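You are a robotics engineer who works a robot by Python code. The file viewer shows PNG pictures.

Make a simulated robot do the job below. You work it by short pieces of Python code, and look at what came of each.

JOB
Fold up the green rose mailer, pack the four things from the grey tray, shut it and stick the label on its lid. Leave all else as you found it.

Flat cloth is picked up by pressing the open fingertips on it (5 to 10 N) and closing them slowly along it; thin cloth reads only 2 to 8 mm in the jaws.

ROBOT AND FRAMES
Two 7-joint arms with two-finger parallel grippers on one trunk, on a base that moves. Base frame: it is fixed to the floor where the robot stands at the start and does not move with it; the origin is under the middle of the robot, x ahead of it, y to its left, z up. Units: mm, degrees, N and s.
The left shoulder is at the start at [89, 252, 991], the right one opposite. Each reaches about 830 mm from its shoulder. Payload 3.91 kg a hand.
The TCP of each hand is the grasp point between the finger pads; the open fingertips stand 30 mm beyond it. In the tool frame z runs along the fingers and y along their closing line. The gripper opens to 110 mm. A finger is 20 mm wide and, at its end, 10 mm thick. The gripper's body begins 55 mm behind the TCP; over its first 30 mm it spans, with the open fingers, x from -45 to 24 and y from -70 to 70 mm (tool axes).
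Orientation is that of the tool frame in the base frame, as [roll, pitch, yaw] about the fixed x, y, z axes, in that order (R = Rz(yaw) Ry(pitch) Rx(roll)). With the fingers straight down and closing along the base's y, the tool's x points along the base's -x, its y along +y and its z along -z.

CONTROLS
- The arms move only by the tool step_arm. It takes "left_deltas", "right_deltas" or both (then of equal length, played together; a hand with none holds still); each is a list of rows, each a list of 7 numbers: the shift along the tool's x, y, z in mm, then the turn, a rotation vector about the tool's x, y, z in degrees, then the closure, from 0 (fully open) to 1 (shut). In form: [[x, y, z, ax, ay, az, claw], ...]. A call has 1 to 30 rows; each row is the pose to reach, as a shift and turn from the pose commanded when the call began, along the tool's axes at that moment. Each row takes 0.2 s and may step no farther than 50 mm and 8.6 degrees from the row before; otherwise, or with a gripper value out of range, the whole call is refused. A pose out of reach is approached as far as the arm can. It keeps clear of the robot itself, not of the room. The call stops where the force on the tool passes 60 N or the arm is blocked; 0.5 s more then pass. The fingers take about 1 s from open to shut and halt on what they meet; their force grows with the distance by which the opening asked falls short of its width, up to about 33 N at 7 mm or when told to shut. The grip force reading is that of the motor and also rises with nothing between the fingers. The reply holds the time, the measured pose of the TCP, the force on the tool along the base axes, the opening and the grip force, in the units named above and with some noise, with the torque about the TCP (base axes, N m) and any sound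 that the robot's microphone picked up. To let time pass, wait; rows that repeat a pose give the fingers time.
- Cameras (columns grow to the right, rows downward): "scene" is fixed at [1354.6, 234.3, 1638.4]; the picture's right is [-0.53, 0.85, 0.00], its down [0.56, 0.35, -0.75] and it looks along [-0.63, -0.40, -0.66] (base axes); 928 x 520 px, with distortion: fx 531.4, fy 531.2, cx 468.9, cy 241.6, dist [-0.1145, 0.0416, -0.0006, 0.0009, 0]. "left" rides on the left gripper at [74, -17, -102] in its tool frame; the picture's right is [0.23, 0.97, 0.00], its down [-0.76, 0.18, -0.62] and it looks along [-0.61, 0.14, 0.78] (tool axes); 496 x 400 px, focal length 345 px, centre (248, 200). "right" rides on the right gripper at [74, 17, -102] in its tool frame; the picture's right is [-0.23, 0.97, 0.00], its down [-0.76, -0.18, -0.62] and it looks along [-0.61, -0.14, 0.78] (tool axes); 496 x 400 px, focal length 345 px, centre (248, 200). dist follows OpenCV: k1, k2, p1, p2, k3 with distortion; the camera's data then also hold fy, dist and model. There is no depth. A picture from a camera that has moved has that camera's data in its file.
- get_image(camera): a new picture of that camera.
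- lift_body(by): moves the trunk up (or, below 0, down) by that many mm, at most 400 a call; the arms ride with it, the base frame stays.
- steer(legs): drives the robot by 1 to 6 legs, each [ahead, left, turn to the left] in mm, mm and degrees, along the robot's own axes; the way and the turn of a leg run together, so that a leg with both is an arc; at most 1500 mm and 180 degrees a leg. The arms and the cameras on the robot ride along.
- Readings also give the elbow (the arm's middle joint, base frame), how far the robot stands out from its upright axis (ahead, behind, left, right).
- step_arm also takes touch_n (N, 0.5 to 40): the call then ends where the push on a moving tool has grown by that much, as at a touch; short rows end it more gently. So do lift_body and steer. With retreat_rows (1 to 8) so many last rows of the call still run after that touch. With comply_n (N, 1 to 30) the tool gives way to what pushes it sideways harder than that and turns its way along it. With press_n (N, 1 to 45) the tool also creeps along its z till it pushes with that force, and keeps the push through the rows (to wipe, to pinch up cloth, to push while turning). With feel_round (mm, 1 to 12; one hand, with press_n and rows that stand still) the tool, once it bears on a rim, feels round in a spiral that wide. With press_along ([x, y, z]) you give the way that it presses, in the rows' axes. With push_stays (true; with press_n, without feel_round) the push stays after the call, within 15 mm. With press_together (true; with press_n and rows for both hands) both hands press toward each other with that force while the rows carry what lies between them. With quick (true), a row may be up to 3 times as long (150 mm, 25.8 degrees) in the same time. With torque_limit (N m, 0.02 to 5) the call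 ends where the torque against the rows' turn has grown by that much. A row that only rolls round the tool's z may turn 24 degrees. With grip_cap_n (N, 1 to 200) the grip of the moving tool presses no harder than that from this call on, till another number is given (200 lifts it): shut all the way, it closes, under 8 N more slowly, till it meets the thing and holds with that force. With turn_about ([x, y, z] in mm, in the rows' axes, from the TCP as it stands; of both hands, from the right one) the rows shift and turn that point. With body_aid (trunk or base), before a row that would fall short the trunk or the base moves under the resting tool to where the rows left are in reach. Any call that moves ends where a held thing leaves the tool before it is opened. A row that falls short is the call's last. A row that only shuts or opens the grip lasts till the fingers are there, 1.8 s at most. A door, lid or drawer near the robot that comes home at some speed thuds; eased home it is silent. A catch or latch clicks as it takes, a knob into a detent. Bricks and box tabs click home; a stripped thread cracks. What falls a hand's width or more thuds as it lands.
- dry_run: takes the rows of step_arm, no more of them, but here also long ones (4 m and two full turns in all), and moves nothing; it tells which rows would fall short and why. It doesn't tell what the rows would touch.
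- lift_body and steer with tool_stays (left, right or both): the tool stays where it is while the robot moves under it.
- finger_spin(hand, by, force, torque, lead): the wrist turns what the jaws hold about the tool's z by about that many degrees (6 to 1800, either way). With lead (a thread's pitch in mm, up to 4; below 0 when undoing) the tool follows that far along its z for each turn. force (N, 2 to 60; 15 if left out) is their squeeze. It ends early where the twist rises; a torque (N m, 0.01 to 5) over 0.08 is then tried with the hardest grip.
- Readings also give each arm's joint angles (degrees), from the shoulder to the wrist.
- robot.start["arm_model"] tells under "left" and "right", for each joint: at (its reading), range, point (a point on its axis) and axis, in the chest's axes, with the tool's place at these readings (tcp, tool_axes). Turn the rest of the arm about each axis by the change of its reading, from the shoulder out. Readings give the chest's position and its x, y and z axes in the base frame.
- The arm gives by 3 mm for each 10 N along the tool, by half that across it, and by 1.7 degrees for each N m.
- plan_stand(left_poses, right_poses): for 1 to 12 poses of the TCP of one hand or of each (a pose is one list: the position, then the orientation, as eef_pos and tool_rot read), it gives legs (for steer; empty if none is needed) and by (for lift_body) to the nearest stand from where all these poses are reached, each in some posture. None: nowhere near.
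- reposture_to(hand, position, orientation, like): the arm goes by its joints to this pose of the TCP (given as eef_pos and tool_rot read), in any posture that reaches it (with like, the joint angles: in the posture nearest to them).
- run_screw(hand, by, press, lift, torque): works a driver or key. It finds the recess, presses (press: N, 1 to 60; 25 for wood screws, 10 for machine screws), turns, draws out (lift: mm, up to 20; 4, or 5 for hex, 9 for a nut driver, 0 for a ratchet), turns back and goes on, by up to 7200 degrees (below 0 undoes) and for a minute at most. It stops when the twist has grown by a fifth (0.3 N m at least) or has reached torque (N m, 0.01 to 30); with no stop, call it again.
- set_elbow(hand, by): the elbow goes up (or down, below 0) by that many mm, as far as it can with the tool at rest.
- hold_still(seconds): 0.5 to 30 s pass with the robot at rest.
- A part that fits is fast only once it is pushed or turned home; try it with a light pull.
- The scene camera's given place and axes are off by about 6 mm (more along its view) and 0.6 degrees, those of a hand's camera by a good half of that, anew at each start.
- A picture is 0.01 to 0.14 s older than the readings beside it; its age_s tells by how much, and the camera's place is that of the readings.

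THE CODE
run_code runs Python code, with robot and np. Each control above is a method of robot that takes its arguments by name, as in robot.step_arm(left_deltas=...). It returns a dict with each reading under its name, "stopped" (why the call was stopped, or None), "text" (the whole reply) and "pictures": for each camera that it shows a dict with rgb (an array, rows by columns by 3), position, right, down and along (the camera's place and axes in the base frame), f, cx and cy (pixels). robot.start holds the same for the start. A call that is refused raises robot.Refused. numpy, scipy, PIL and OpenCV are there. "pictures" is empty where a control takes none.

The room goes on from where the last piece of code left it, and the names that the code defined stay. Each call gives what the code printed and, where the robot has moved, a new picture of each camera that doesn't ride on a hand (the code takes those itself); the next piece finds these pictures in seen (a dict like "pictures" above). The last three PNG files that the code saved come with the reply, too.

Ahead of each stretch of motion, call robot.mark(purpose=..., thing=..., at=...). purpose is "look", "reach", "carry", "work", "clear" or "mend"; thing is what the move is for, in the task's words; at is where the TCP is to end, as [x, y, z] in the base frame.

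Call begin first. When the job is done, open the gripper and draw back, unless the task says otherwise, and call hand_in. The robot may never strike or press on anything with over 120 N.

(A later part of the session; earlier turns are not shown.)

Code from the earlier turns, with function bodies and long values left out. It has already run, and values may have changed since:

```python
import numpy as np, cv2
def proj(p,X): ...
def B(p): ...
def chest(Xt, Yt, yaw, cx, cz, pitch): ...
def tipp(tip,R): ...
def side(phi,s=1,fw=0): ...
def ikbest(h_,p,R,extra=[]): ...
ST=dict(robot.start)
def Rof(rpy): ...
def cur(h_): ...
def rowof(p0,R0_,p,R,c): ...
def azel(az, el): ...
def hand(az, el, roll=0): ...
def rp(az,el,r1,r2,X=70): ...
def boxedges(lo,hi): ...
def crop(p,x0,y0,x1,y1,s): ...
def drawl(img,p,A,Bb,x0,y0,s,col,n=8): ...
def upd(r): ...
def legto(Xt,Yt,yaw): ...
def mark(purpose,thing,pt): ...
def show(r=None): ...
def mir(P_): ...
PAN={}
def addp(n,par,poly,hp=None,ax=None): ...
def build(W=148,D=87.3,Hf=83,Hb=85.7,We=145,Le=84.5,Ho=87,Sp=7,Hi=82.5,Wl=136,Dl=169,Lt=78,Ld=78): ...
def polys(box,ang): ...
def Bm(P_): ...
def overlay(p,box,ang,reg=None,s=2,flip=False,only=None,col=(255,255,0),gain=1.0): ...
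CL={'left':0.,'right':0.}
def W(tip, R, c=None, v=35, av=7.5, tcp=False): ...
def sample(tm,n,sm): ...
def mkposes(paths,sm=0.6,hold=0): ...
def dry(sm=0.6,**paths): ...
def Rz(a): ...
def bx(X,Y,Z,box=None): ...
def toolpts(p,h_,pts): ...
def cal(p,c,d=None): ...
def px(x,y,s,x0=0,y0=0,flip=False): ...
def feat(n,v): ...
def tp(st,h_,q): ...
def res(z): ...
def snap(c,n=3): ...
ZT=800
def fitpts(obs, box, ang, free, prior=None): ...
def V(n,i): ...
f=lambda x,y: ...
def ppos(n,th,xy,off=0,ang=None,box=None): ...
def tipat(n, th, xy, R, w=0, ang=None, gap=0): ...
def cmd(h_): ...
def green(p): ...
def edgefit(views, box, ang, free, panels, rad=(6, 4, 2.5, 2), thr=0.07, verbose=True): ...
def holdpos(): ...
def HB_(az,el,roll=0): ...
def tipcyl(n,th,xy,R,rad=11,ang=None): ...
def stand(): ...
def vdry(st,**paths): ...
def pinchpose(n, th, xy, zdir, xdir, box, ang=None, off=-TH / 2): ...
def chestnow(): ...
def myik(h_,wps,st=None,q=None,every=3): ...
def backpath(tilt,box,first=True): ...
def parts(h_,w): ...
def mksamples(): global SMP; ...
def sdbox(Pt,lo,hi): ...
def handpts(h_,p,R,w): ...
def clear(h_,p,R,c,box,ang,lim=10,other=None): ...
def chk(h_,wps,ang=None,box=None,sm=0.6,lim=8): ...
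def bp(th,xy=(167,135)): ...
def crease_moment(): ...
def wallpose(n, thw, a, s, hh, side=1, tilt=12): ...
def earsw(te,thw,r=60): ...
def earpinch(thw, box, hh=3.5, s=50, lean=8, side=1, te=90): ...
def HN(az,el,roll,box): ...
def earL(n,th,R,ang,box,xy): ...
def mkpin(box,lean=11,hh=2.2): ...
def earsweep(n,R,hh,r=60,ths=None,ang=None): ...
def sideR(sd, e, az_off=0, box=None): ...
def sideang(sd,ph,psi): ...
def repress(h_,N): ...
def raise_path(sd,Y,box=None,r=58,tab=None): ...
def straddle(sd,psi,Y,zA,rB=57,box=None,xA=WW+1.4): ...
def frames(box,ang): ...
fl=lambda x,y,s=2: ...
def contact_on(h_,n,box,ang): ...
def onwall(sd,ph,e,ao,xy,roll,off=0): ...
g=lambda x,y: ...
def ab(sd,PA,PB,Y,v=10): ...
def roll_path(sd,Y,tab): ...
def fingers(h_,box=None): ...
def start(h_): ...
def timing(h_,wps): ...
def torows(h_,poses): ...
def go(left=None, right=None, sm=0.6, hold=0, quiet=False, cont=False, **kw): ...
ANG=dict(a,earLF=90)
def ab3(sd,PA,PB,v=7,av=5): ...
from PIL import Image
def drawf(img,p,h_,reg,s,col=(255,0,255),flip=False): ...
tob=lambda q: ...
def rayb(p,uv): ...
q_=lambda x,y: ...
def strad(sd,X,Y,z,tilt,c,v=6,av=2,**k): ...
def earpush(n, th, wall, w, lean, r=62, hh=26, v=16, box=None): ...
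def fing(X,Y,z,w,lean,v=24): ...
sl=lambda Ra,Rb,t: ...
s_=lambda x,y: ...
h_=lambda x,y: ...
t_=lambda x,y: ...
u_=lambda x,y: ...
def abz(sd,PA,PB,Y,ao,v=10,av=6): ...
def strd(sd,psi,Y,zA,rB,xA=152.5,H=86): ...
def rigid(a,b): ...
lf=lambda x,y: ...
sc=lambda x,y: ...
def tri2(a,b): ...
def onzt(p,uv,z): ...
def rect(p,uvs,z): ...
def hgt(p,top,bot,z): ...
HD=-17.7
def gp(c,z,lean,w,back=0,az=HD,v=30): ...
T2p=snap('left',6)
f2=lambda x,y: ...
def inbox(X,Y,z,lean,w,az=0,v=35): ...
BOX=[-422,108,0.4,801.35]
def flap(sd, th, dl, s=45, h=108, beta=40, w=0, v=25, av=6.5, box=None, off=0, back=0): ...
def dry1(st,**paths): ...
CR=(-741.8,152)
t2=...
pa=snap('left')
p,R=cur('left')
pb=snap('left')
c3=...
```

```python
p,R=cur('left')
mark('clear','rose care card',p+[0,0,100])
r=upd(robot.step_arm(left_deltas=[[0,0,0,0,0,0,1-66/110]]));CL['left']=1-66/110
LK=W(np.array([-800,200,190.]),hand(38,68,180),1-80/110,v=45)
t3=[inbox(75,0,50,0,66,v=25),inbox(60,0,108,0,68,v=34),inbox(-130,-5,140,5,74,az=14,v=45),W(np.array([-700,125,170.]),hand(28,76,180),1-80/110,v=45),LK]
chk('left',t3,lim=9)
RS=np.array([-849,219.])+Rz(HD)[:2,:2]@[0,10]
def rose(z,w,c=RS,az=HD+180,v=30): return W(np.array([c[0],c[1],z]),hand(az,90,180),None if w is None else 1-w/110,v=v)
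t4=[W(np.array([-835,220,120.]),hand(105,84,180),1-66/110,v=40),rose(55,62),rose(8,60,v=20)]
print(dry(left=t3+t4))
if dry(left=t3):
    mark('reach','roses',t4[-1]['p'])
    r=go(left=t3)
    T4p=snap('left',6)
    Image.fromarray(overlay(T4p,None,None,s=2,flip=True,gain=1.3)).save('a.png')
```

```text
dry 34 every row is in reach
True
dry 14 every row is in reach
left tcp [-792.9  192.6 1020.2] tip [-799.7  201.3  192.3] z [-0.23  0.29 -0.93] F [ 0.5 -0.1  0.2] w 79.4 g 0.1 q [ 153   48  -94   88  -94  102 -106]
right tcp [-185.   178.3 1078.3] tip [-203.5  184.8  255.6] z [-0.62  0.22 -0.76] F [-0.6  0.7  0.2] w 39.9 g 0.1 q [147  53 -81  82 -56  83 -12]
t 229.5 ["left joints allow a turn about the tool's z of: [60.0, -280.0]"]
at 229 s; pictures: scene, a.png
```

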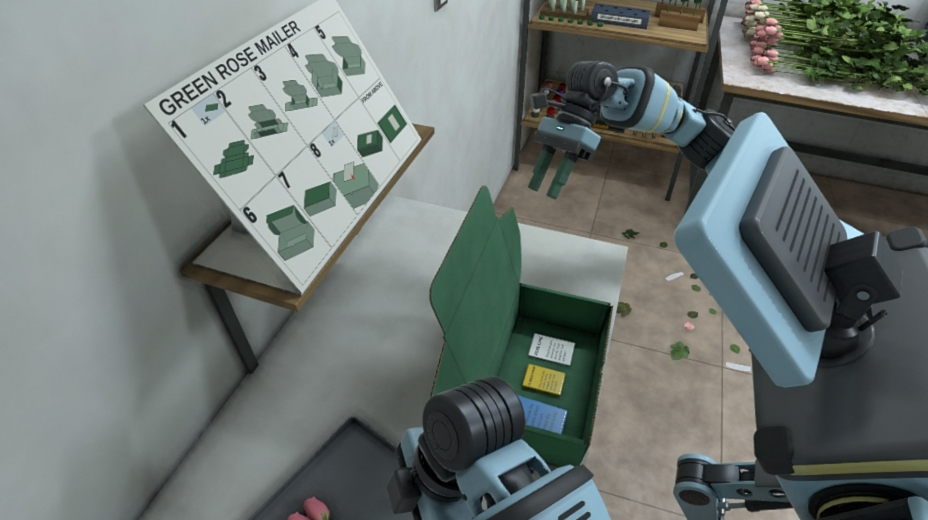

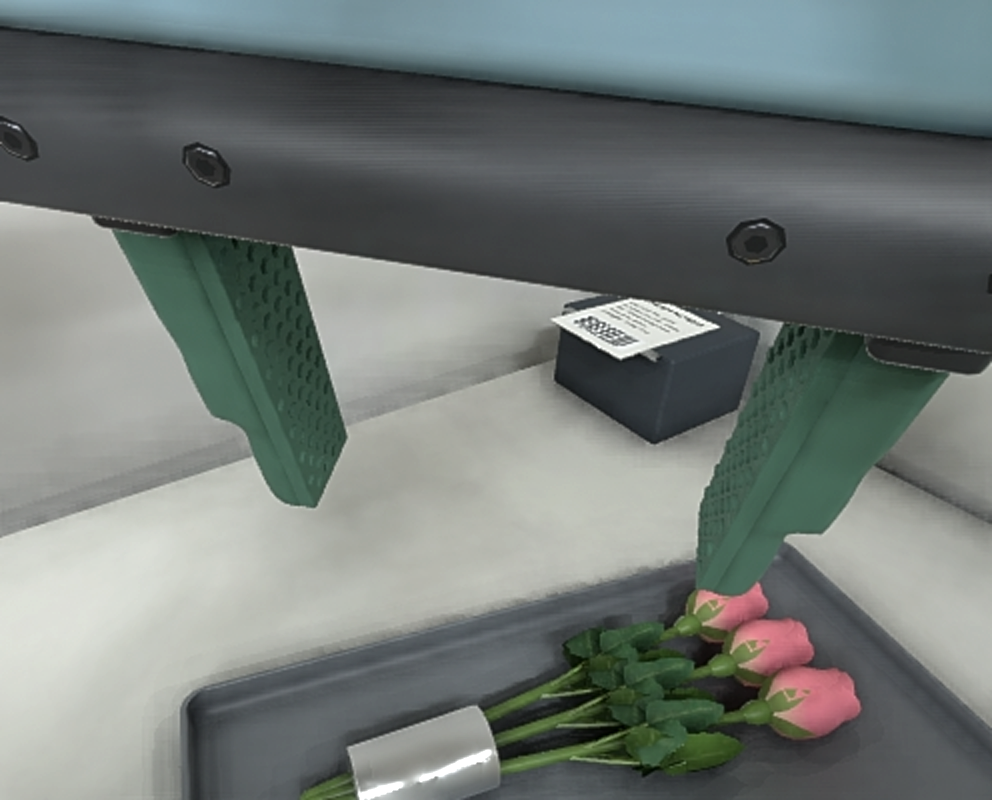

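```python
T4p=snap('left',10)
Image.fromarray(overlay(T4p,None,None,reg=(105,170,235,260),s=10,flip=True,gain=1.5)).save('a.png')
print('disp',[onzt(T4p,f2(*a),0) for a in((655,443),(556,378),(738,405))],hgt(T4p,f2(655,443),f2(668,368),0))
print('table left edge',[onzt(T4p,f2(*a),0) for a in((0,539),(250,460),(555,360))])
print('sleeve',[onzt(T4p,f2(*a),21) for a in((348,748),(478,706),(500,787),(300,796))])
print('heads',[onzt(T4p,f2(*a),25) for a in((769,603),(813,645),(861,705))])
for nm,a,b in(('rose3',(861,705),(322,526)),('rose2',(813,645),(253,509))): print(nm,tri2((T4p,f2(*a)),(T2p,f2(*b))))
```

```text
disp [array([-964.7,  520.1,    0. ]), array([-1084.4,   528.5,     0. ]), array([-962. ,  632.8,    0. ])] 65.5
table left edge [array([-1115.4,   110.4,     0. ]), array([-1112.1,   256.6,     0. ]), array([-1111. ,   553.2,     0. ])]
sleeve [array([-872.3,  197.6,   21. ]), array([-855.6,  252.4,   21. ]), array([-822.2,  236.7,   21. ]), array([-866.1,  173.4,   21. ])]
heads [array([-809. ,  412.9,   25. ]), array([-780.3,  405.6,   25. ]), array([-749.2,  391. ,   25. ])]
rose3 (array([-734.8,  273. ,  141.7]), np.float64(8.1))
rose2 (array([-758.7,  309.7,  114.7]), np.float64(5.3))
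at 229 s; pictures: a.png
```

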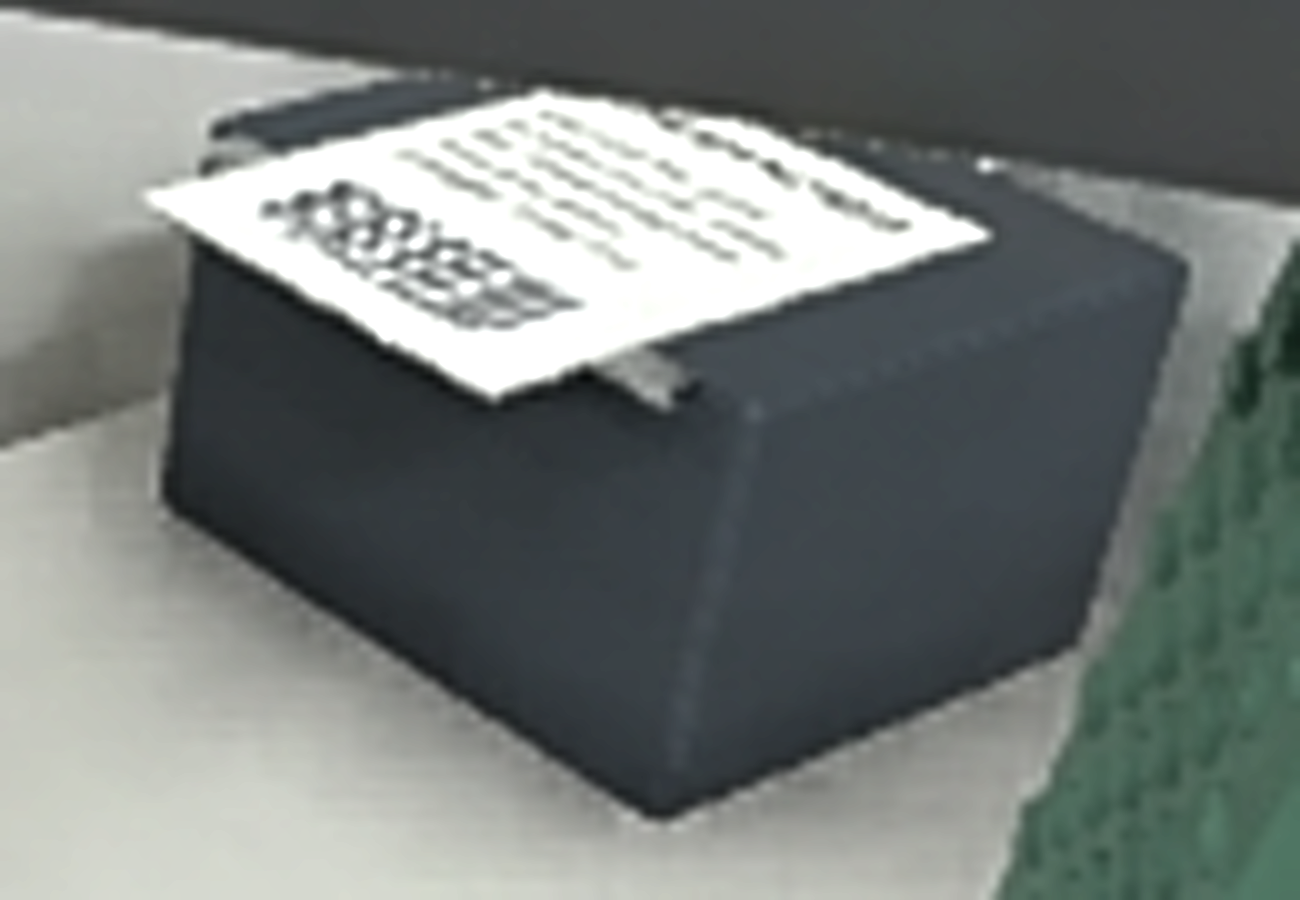

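```python
lb=lambda x,y:(235-x/10-.5,260-y/10-.5)
for z in(66,70,74): print(z,[onzt(T4p,lb(*a),z) for a in((140,197),(497,402),(995,236))])
t4=[W(np.array([-835,220,125.]),hand(105,84,180),1-66/110,v=40),rose(58,62),rose(8.5,60,v=20),dict(rose(8.5,60),t=.5)]
if dry(left=t4):
    r=go(left=t4)
    pa=snap('left')
    Image.fromarray(overlay(pa,None,None,s=2,gain=1.2)).save('a.png')
```

```text
66 [array([-1076.7,   502.5,    66. ]), array([-993.9,  496.5,   66. ]), array([-990.5,  621. ,   66. ])]
70 [array([-1070.2,   495.6,    70. ]), array([-988.9,  489.7,   70. ]), array([-985.5,  612. ,   70. ])]
74 [array([-1063.7,   488.7,    74. ]), array([-983.9,  482.9,   74. ]), array([-980.6,  602.9,   74. ])]
dry 20 every row is in reach
left tcp [-846.7  227.1  837.4] tip [-847.   227.3    7.4] z [-0.01  0.01 -1.  ] F [-0.4  1.5 -0.3] w 60.3 g 0.0 q [135  47 -99  68 -84  90   2]
right tcp [-185.1  178.2 1078.5] tip [-203.5  184.7  255.8] z [-0.62  0.22 -0.76] F [-0.6 -0.7  0.4] w 39.9 g 0.1 q [148  53 -81  82 -56  83 -12]
t 233.9 ["left joints allow a turn about the tool's z of: [170.0, -170.0]"]
at 234 s; pictures: scene, a.png
```

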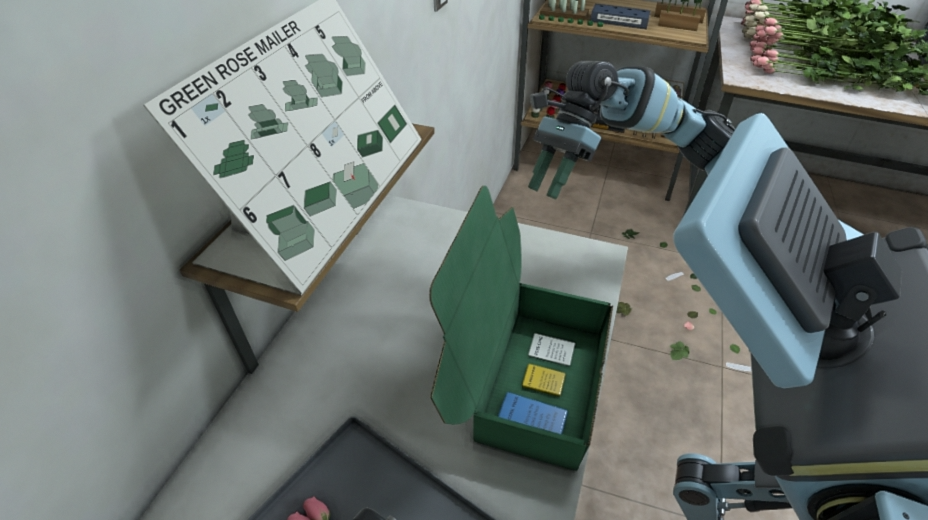

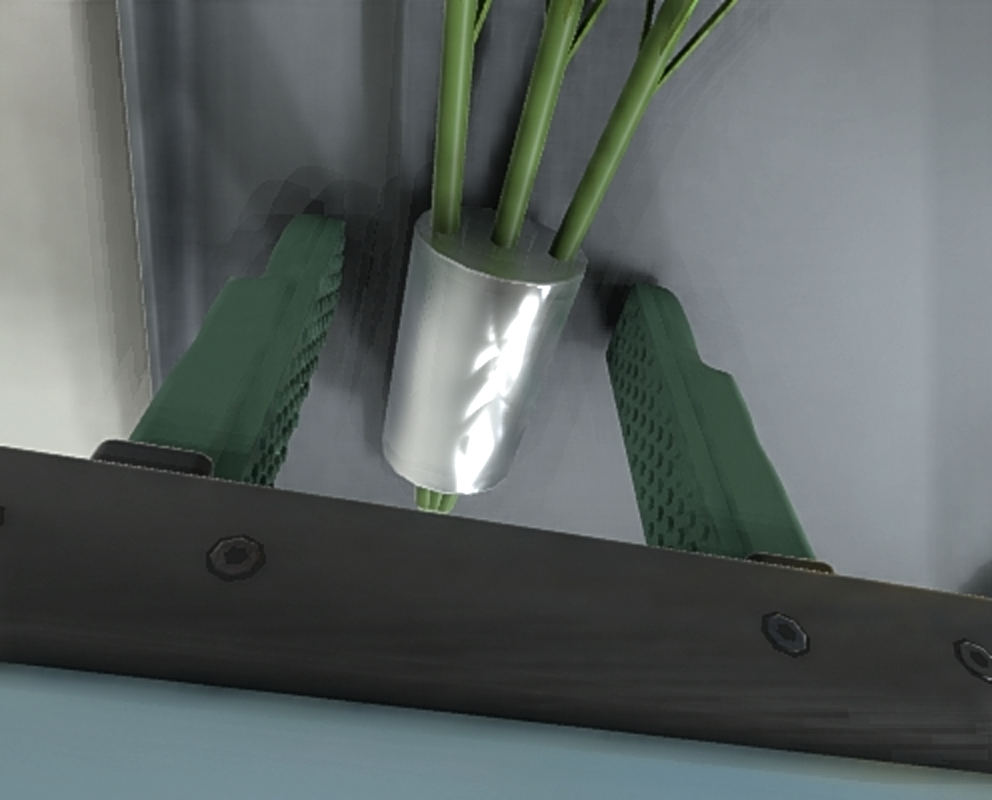

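```python
r=upd(robot.step_arm(left_deltas=[[0,0,0,0,0,0,1.0]],grip_cap_n=22));CL['left']=1.0;print(ST['left_width'],ST['left_grip_force'],ST['left_contact_force'])
pa=snap('left');sa=snap('scene')
p,R=cur('left')
mark('carry','roses into the mailer',inbox(-62,0,20,0,None)['p'])
r=go(left=[dict(p=p+[0,-3,26],R=R,c=1.0,v=10,av=5)],hold=1)
pb=snap('left');sb=snap('scene');print(ST['left_ft_torque'])
Image.fromarray(np.hstack([overlay(q,None,None,reg=(130,0,380,260),s=3,gain=1.2) for q in(pa,pb)])).save('a.png')
Image.fromarray(np.hstack([overlay(q,None,None,reg=(250,460,380,520),s=5,gain=1.2) for q in(sa,sb)])).save('b.png')
```

```text
31.0 18.1 [0.6, 0.3, -0.5]
left tcp [-845.   222.8  863.5] tip [-845.3  222.9   33.5] z [-0.01  0.   -1.  ] F [-0.8 -0.3  0.1] w 31.0 g 17.5 q [137  47 -98  68 -84  93   3]
right tcp [-185.1  178.3 1078.3] tip [-203.6  184.8  255.6] z [-0.62  0.22 -0.76] F [ 0.2 -0.5  0. ] w 39.9 g 0.1 q [148  53 -81  82 -56  83 -12]
t 236.6 ["left joints allow a turn about the tool's z of: [170.0, -170.0]"]
[0.06, 0.01, -0.01]
at 237 s; pictures: scene, a.png, b.png
```

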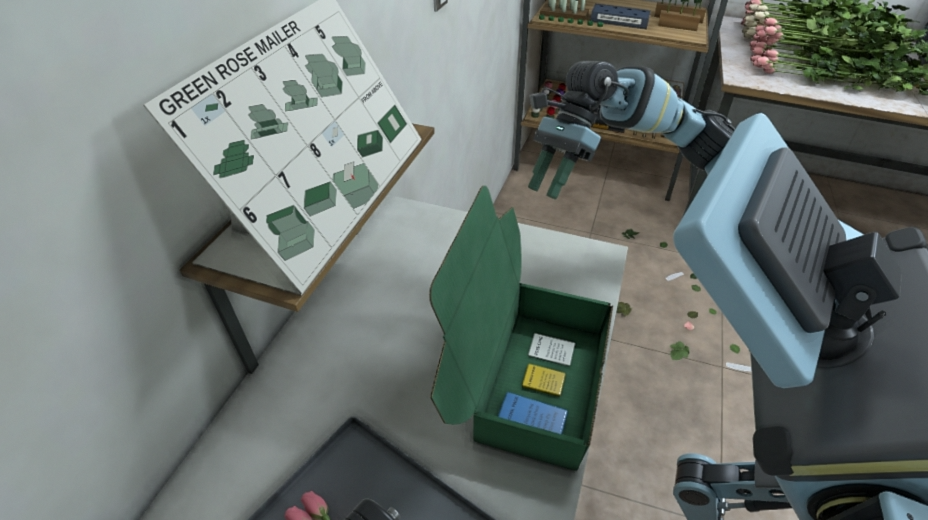

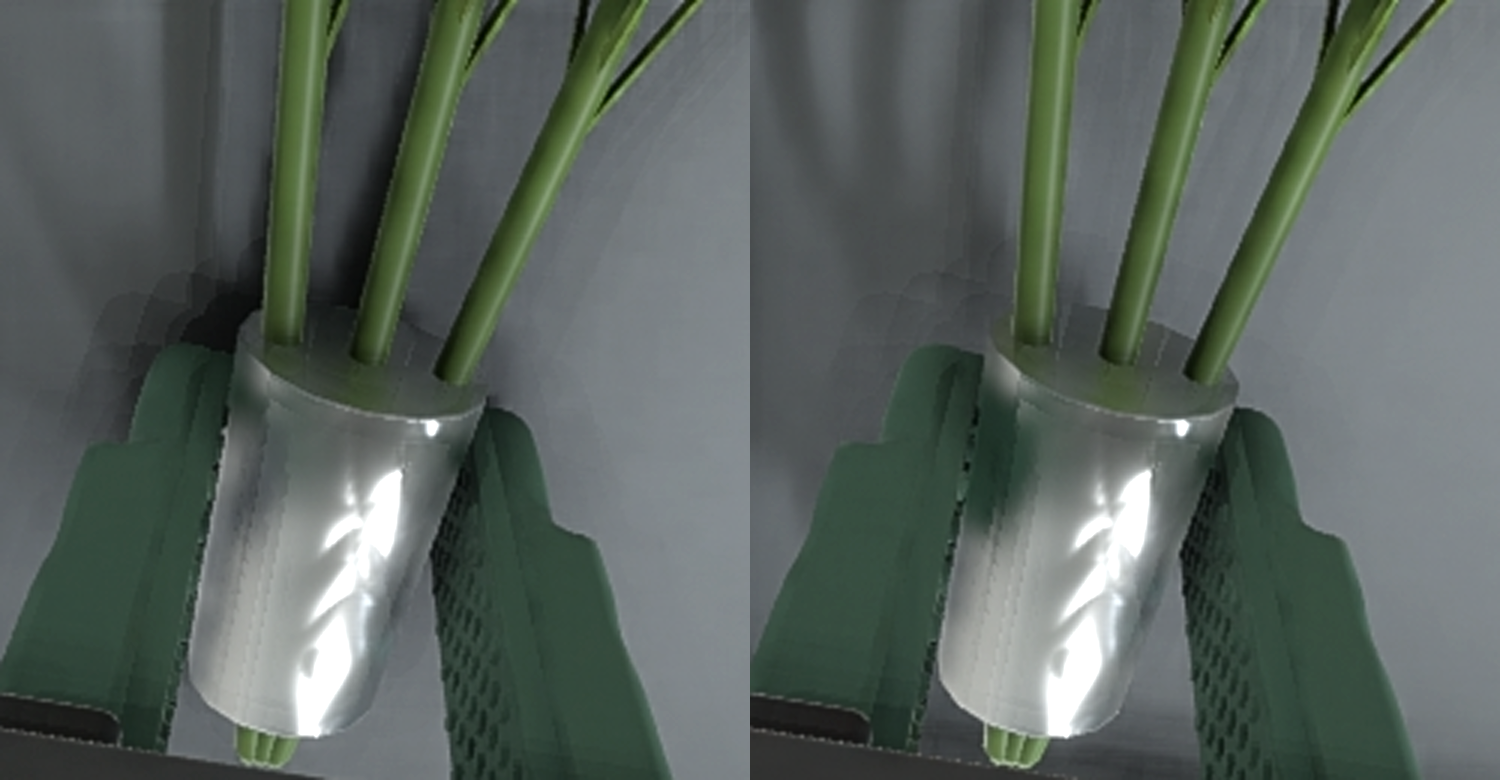

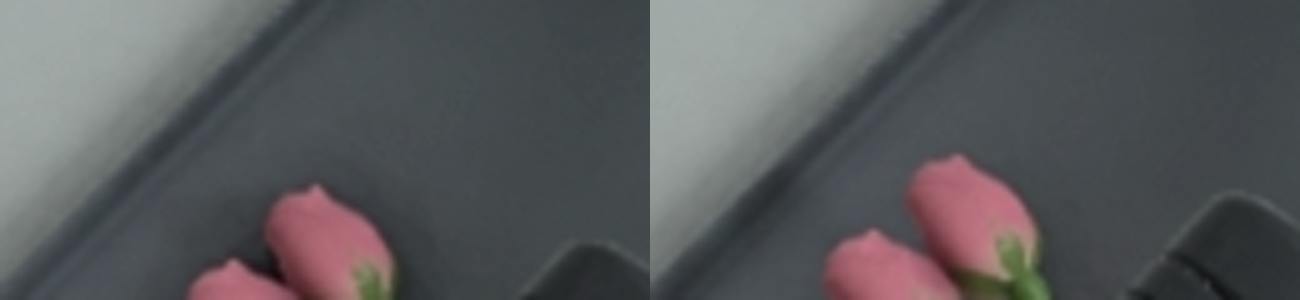

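```python
def rs_(x,y,z,hd,v=34,lean=0): return W(np.array([x,y,z],float),hand(hd+180,90-lean,180),None,v=v,av=6)
c4=[rs_(-848,185,65,-23,v=26),rs_(-845,125,100,-40),rs_(-820,90,125,-66),rs_(-750,95,130,-85),inbox(-150,0,128,0,None,az=93,v=38),inbox(-70,4,112,1,None,az=93,v=30),inbox(-66.5,4,60,3,None,az=93,v=22),inbox(-66.5,4,27,3.5,None,az=93,v=14)]
chk('left',c4,lim=14)
# clearance of the bunch itself
Bp=np.array([[x,y,z] for x,ws in((190,(-25,48)),(165,(-38,61)),(110,(-40,55)),(50,(-15,30)),(-57,(-8,8))) for y in np.linspace(*ws,5) for z in(33,10,-10)],float)
F=frames(BOX,ANG);obj={n:SMP[n]@F[n][0].T+F[n][1] for n in PAN if n!='base'}
from scipy.spatial import cKDTree
for i,(p,R,c) in enumerate(mkposes({'left':c4})['left']):
    Pw=p+(Bp*[1,-1,1])@R.T;d={n:cKDTree(o).query(Pw)[0].min().round() for n,o in obj.items()};n=min(d,key=d.get)
    if d[n]<30: print(i,n,d[n],end='; ')
print((R@[1,0,0]).round(2),(R@[0,-1,0]).round(2))
print(dry(left=c4))
```

```text
8 dustL 28.0; 9 dustL 16.0; 10 dustL 21.0; 11 dustL 27.0; 16 lid 29.0; 17 lid 27.0; 18 lid 24.0; 19 lid 20.0; 20 back 15.0; 21 back 15.0; 22 back 15.0; 23 back 15.0; 24 back 15.0; [ 1.    0.06 -0.06] [-0.06  1.    0.  ]
dry 25 every row is in reach
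True
at 237 s; pictures: scene
```

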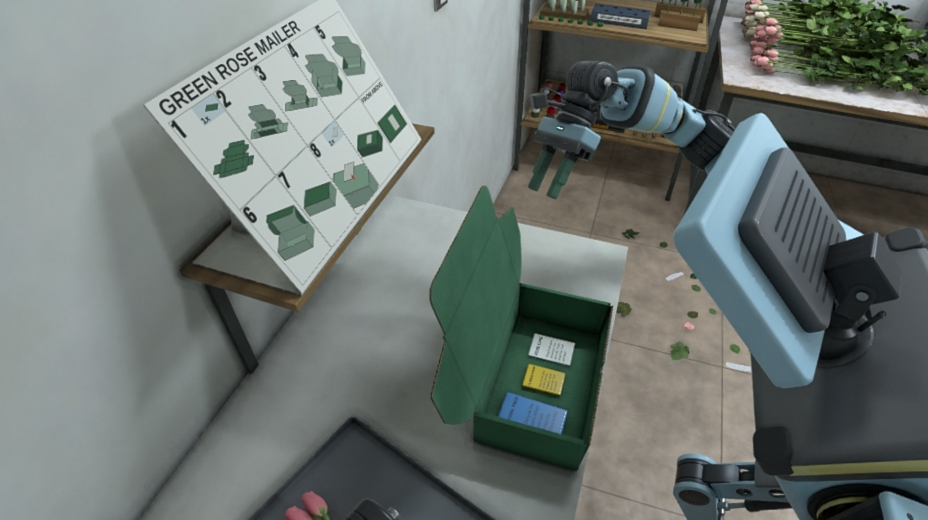

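```python
r=go(left=c4[:6])
ps=snap('scene',4)
im=overlay(ps,BOX,ANG,reg=(420,230,680,490),s=4,gain=1.5,only=['base','inL','inR','front','back'])
p,R=cur('left')
for q in Bp[Bp[:,2]==10]:
    u=proj(ps,B(p+R@q))[0];cv2.circle(im,(int((u[0]-420+.5)*4),int((u[1]-230+.5)*4)),3,(255,0,255),-1)
Image.fromarray(im).save('b.png')
Image.fromarray(overlay(snap('left'),None,None,s=2,gain=1.2)).save('a.png')
```

```text
left tcp [-491.6  111.4  939.5] tip [-492.   111.5  109.5] z [-0.01  0.   -1.  ] F [-0.6  0.2 -0.4] w 31.0 g 17.7 q [144  18 -90  90 -74  96 -15]
right tcp [-185.4  177.8 1078.8] tip [-203.8  184.3  256.1] z [-0.62  0.22 -0.76] F [-0.  -0.5 -0.7] w 39.9 g 0.0 q [147  53 -82  82 -56  83 -12]
t 241.1 ["left joints allow a turn about the tool's z of: [160.0, -200.0]"]
at 241 s; pictures: scene, b.png, a.png
```

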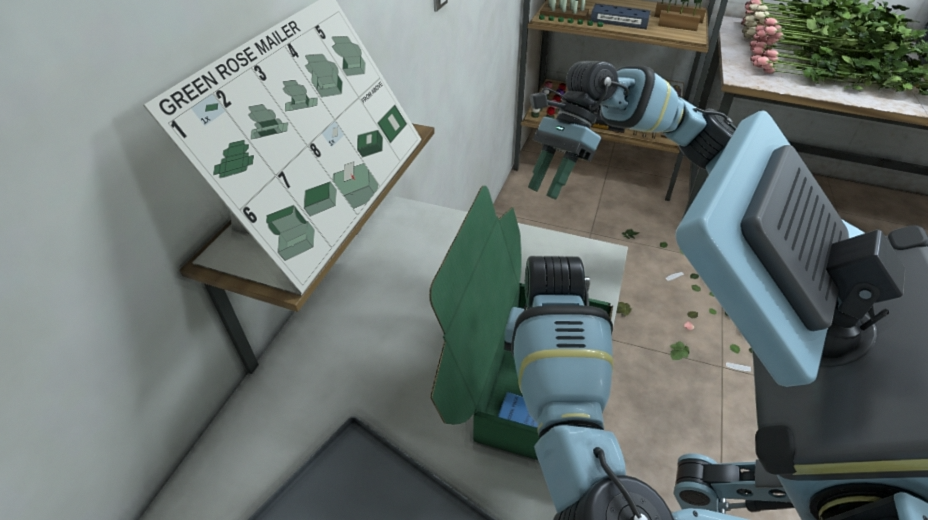

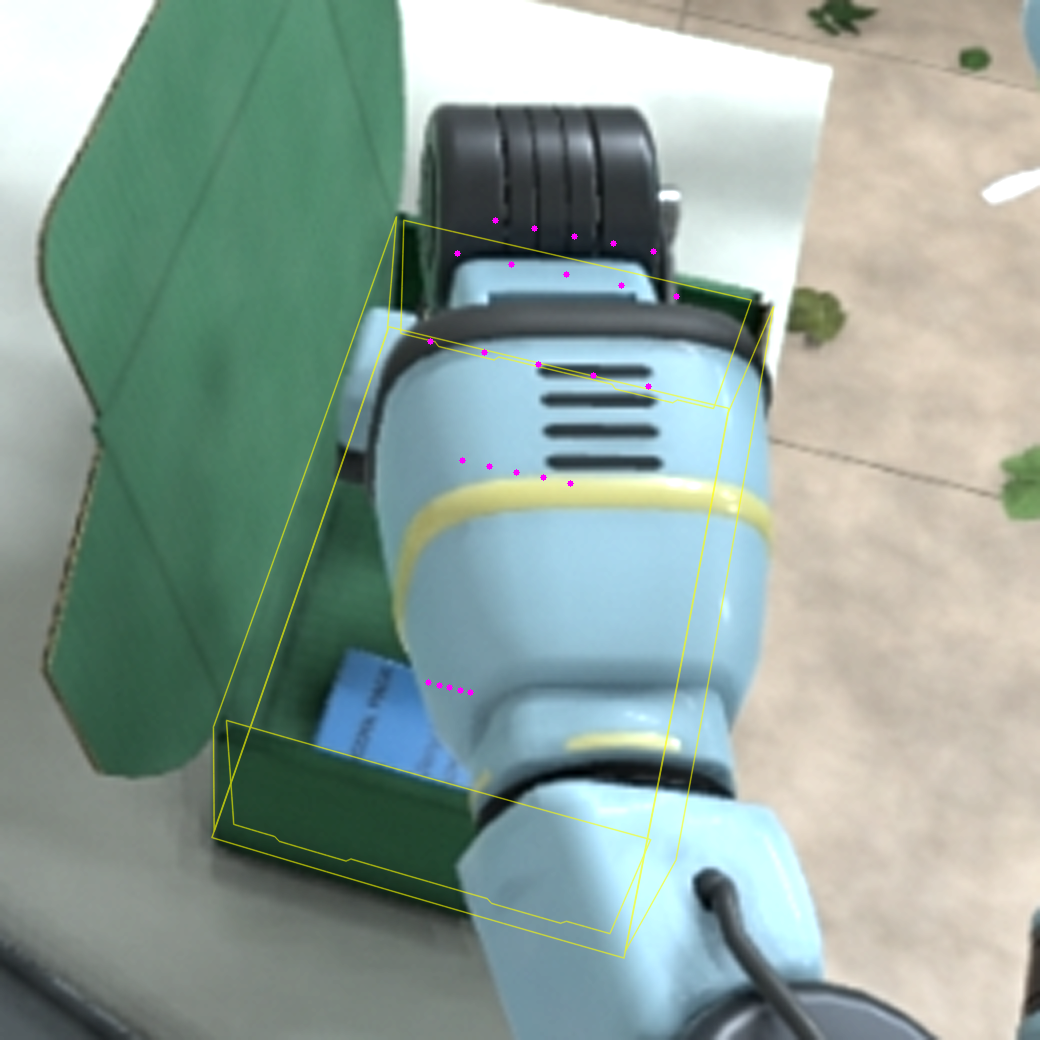

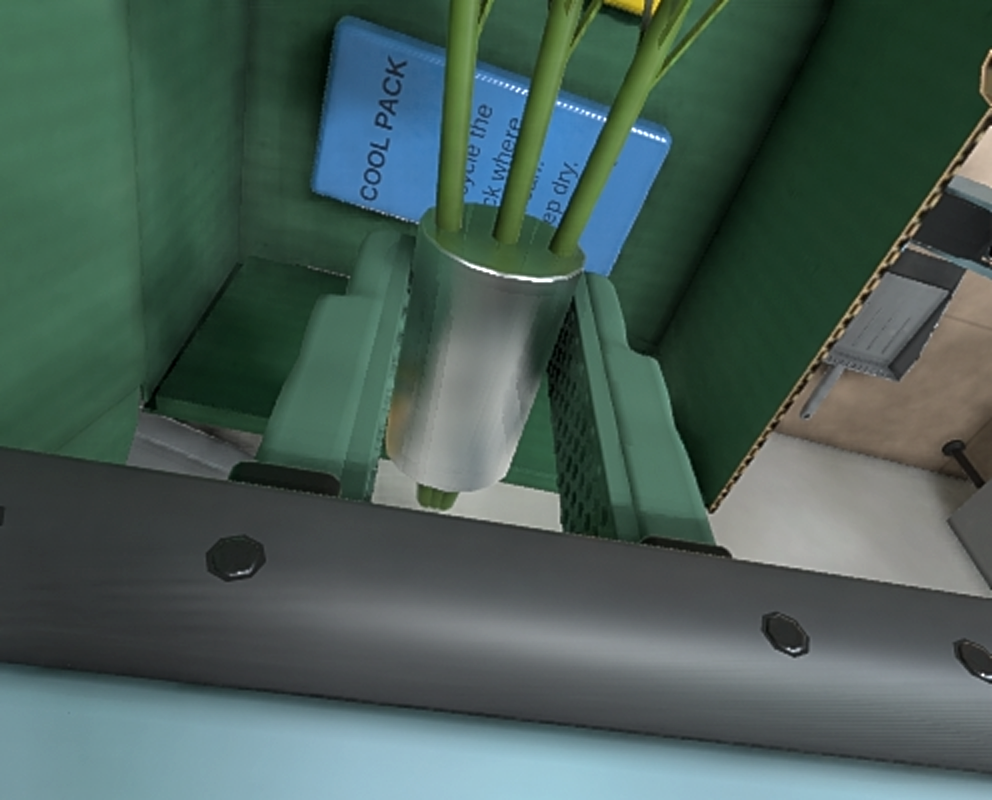

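```python
T5p=snap('left',4)
r=go(left=[inbox(-66.5,4,62,3,None,az=93,v=20),inbox(-66.5,4,32,3.5,None,az=93,v=13)],quiet=True)
print(cur('left')[0],ST['left_contact_force'],ST['left_ft_torque'])
if not r['stopped']: r=go(left=[inbox(-66.5,4,18,3.5,None,az=93,v=3)],touch_n=1.5)
print(ST['left_ft_torque'])
Image.fromarray(overlay(snap('left'),None,None,s=2,gain=1.2)).save('a.png')
Image.fromarray(overlay(snap('right'),None,None,s=2,gain=1.2)).save('b.png')
```

```text
[-488.41556169  109.69639511  863.5       ] [0.8, 0.5, -0.8] [0.04, -0.08, 0.0]
STOPPED: stopped in row 6 (left hand): the force on the tool changed by as much as was asked; the commanded pose now lies on the row's line, as far along as the tool got
left tcp [-486.1  112.3  851.2] tip [-488.   112.3   21.3] z [-0.06 -0.   -1.  ] F [ 0.5 -0.2  0. ] w 31.0 g 17.6 q [138  16 -97  92 -80  90 -12]
right tcp [-185.6  178.1 1078.1] tip [-204.1  184.6  255.4] z [-0.62  0.22 -0.76] F [0.8 0.6 0.1] w 39.9 g 0.0 q [148  53 -81  82 -56  83 -12]
t 244.6 ["left joints allow a turn about the tool's z of: [160.0, -200.0]", "stopped in row 6 (left hand): the force on the tool changed by as much as was asked; the commanded pose now lies on the row's line, as far along as the tool got"]
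[0.0, 0.01, -0.01]
at 245 s; pictures: scene, a.png, b.png
```

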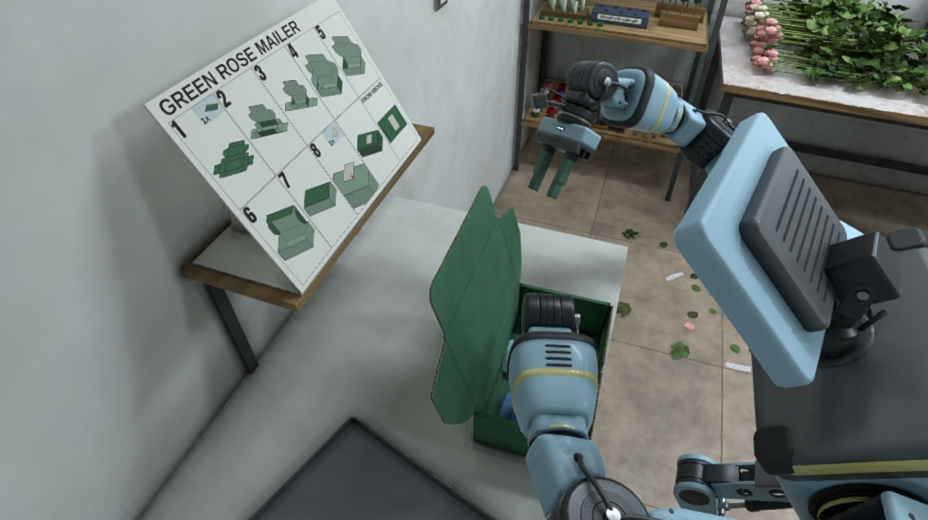

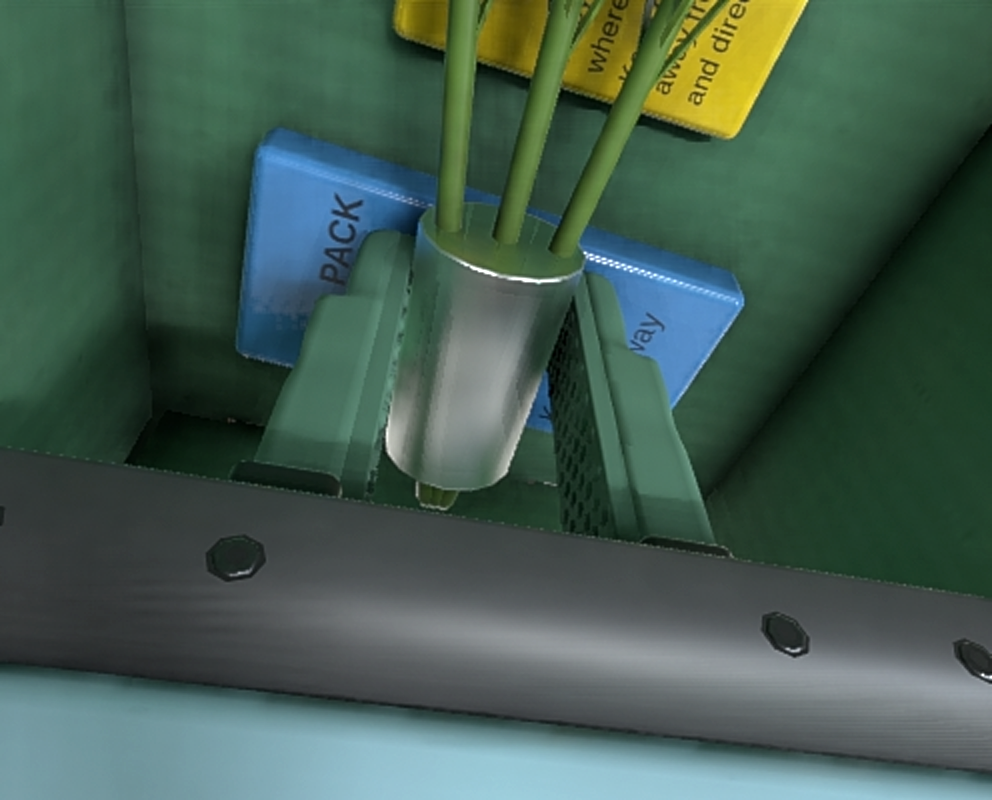

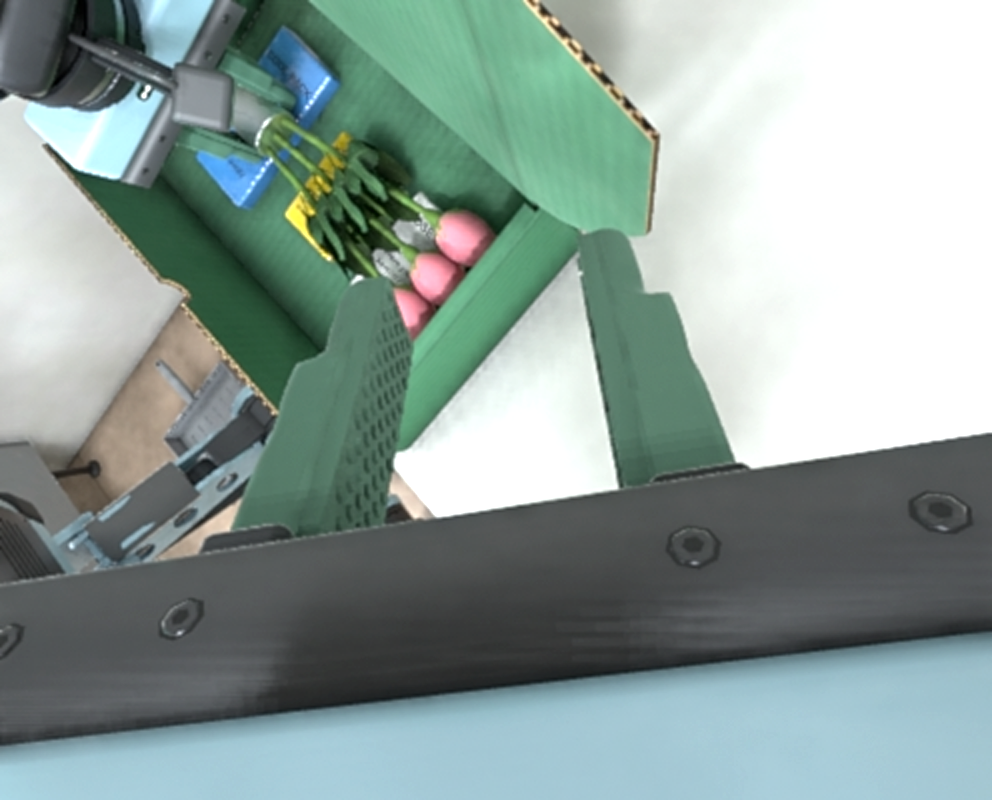

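```python
p,R=cur('left')
mark('clear','roses',p+[0,0,100])
r=upd(robot.step_arm(left_deltas=[[0,0,0,0,0,0,1-50/110]]));CL['left']=1-50/110
LW=flap(-1,35,-16,beta=42,back=75,w=40,v=40,av=7.5)
t6=[inbox(-66,4,65,3,50,az=93,v=25),inbox(-75,2,115,0,48,az=98,v=34),W(bx(-165,15,190),sl(inbox(-75,2,115,0,48,az=98)['R'],LW['R'],.5),1-44/110,v=42),LW]
chk('left',t6,lim=15)
if dry(left=t6):
    mark('reach','mailer: left dust flap',flap(-1,35,-16,beta=42)['p'])
    r=go(left=t6)
    r=upd(robot.steer(legs=[legto(-424,-468,0.4)]));show(r);print(stand())
    ps=snap('scene',5);pl=snap('left',4);pr=snap('right',4)
    b2,a2=edgefit([ps,pl,pr],BOX,dict(ANG),['x','y','yaw','lid','front','dustL','dustR'],['lid','tuck','dustL','dustR','front','base','outL','outR','back'],rad=(6,4,2.5,2))
    Image.fromarray(overlay(ps,b2,a2,reg=(400,160,680,490),s=3,gain=1.5)).save('b.png')
    Image.fromarray(np.hstack([overlay(q,b2,a2,s=2,gain=1.0,only=['lid','tuck','dustL','dustR','front','base']) for q in(pl,pr)])).save('a.png')
```

```text
dry 11 every row is in reach
left tcp [-656.8  178.2 1077.9] tip [-638.7  185.   255. ] z [ 0.6   0.23 -0.76] F [-0.1 -0.4  0.4] w 39.4 g 0.1 q [144  48 -76  84 -61  82  -5]
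right tcp [-185.5  178.2 1078. ] tip [-203.9  184.7  255.3] z [-0.62  0.22 -0.76] F [ 0.1 -0.4  0.4] w 39.9 g 0.0 q [148  53 -81  82 -56  84 -12]
t 247.9 ["left joints allow a turn about the tool's z of: [170.0, -190.0]"]
left tcp [-644.9  116.4 1077.5] tip [-626.8  123.3  254.6] z [ 0.6   0.23 -0.76] F [0.  0.2 0.6] w 39.4 g 0.1 q [144  48 -76  84 -61  82  -5]
right tcp [-172.5  118.6 1078.7] tip [-191.1  125.1  256. ] z [-0.62  0.21 -0.76] F [-0.4  0.6 -1.2] w 39.9 g 0.1 q [148  53 -81  82 -56  84 -12]
t 249.2 []
[-427.04452724 -470.34118654    0.5       ]
{'x': -423.3, 'y': 107.7, 'yaw': 0.6, 'lid': -15.5, 'front': 87.2, 'dustL': 0.4, 'dustR': 0.2} rms 0.33 {'lid': 1, 'tuck': 29, 'dustL': 29, 'dustR': 26, 'front': 77, 'outR': 41, 'back': 14, 'base': 25, 'outL': 26}
at 249 s; pictures: scene, b.png, a.png
```

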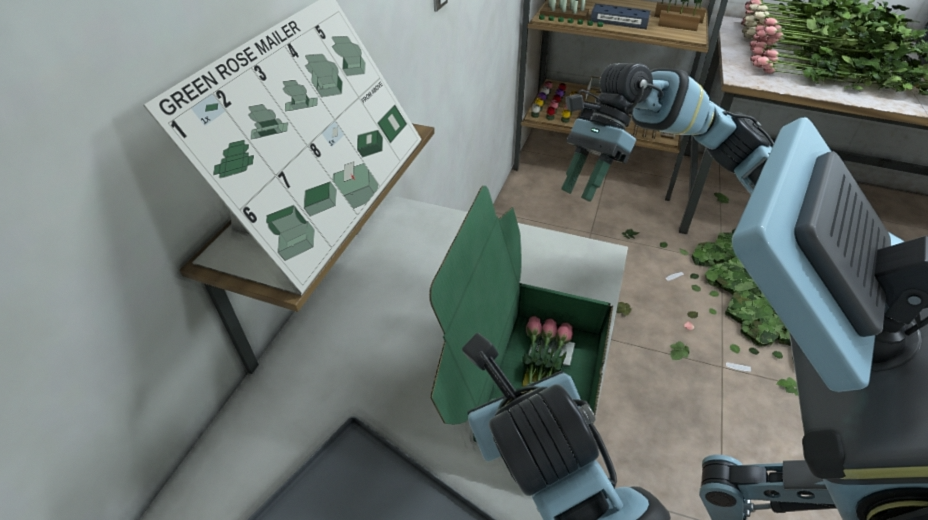

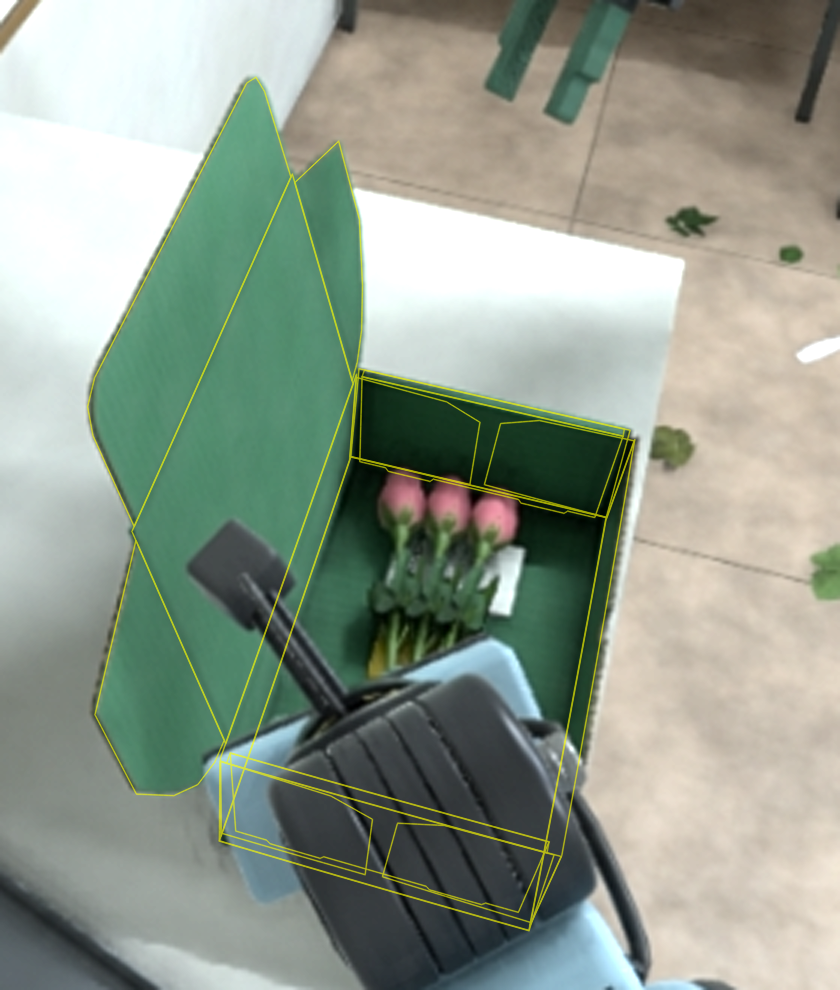

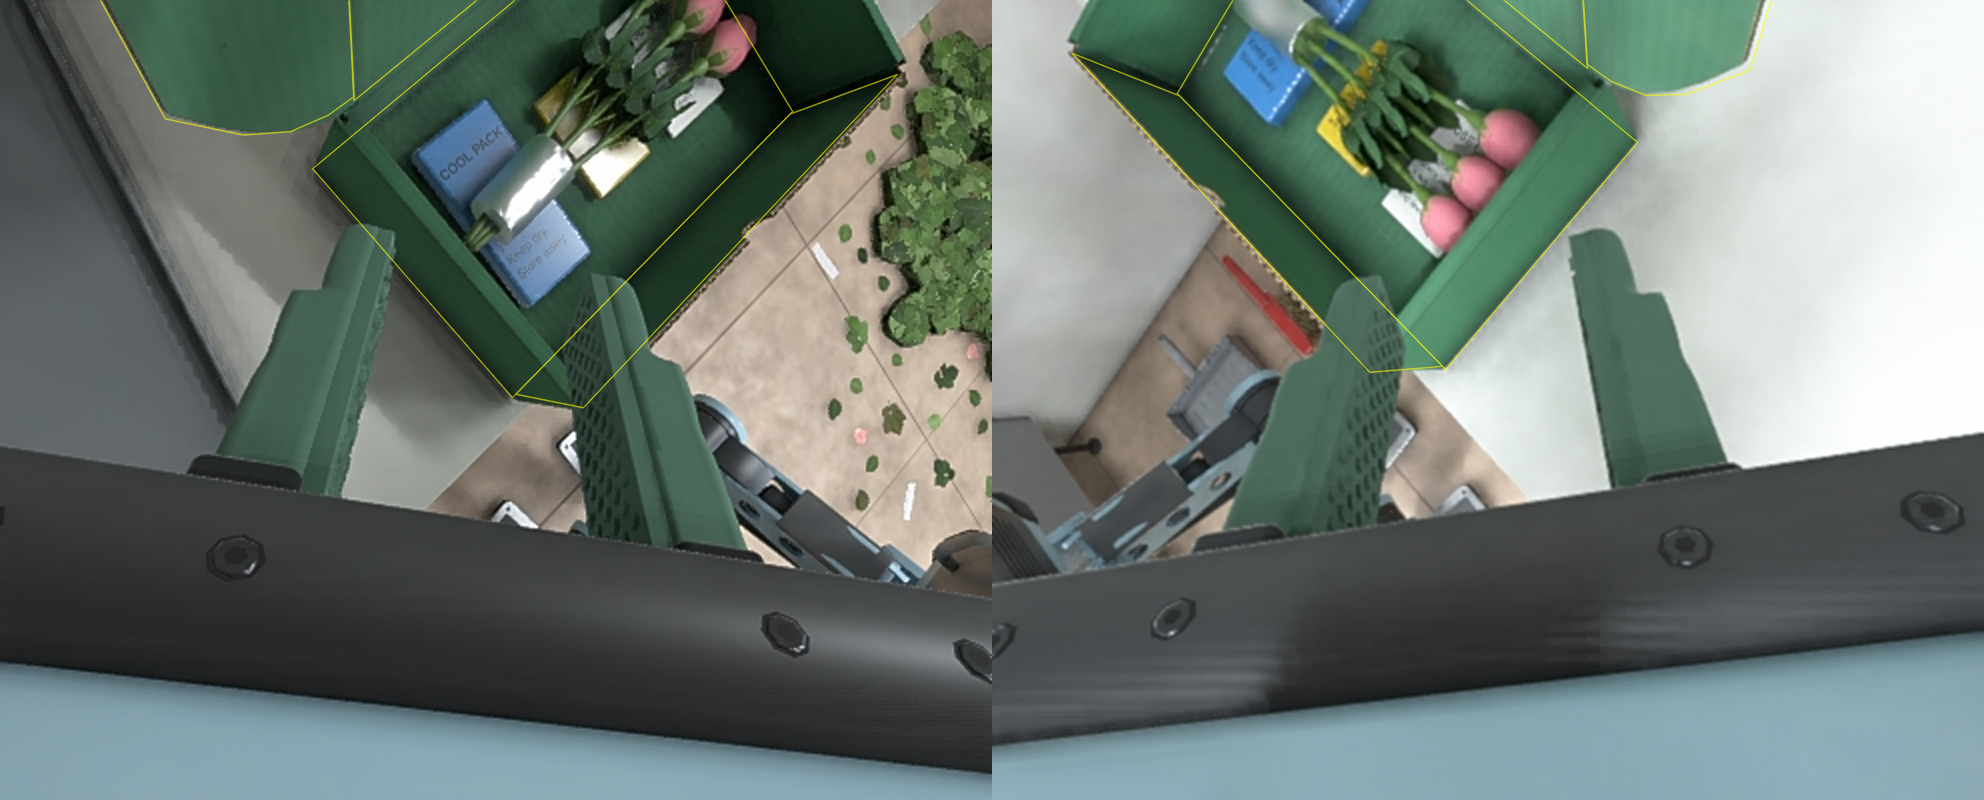

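```python
BOX=[-423.2,107.8,0.6,801.35];ANG.update(lid=-15.5,front=87.2,back=89.5,dustL=0,dustR=0,tuck=0)
def fork(sd,th,s,h,n,w,back=0,v=25,beta=42):
    R_=flap(sd,th,ANG['lid'],beta=beta)['R'];Rl,t=frames(BOX,ANG)['lid']
    return W(Rl@[sd*(136.3+s),172.6+h,n]+t-[0,0,ZT]-back*R_[:,2],R_,1-w/110,v=v)
AP={};FO={}
for sd,h_2 in((1,'right'),(-1,'left')):
    AP[h_2]=[fork(sd,35,62,112,0,50,back=75,v=32),fork(sd,35,54,109,-3,48,back=25,v=22),fork(sd,35,52,108,-3,48,v=16)]
    print(h_2);chk(h_2,AP[h_2],lim=12)
    FO[h_2]=[dict(fork(sd,38,45,108,10,22),t=2),dict(flap(sd,45,-15,beta=42),t=2.5),flap(sd,68,-12,beta=42),flap(sd,88,-3,beta=42),flap(sd,96,12,beta=42),flap(sd,96,30,beta=42),flap(sd,96,48,beta=42)]
    for (th,dl),w_ in zip(((45,-15),(68,-12),(88,-3),(96,12),(96,30),(96,48)),FO[h_2][1:]):
        print(th,dl,tob(w_['p']+30*w_['R'][:,2]),{k:v for k,v in clear(h_2,w_['p'],w_['R'],.975,BOX,dict(ANG,lid=dl,dustL=th,dustR=th),20).items() if k!='fing:dust'+h_2[0].upper()})
print(dry(left=AP['left']+FO['left'],right=AP['right']+FO['right']))
```

```text
right
7 [188. 121. 189.] {'fing:dustR': 12}
45 -15 [168.1  86.5 198.9] {}
68 -12 [153.2  71.  200.8] {}
88 -3 [137.9  50.  196.9] {}
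96 12 [131.6  23.  183.3] {}
96 30 [131.6  -3.8 158.3] {}
96 48 [131.6 -21.5 126.3] {'body:front': 9, 'body:earRF': 13, 'body:outR': 17, 'fing:spR': 20, 'fing:inR': 20, 'body:inR': 20}
left
7 [-188.  121.  189.] {'fing:dustL': 12}
45 -15 [-168.1   86.5  198.9] {}
68 -12 [-153.2   71.   200.8] {}
88 -3 [-137.9   50.   196.9] {}
96 12 [-131.6   23.   183.3] {}
96 30 [-131.6   -3.8  158.3] {}
96 48 [-131.6  -21.5  126.3] {'body:front': 9, 'body:earLF': 13, 'body:outL': 17, 'fing:spL': 20, 'fing:inL': 20, 'body:inL': 20}
dry 27 every row is in reach
True
at 249 s; pictures: scene
```

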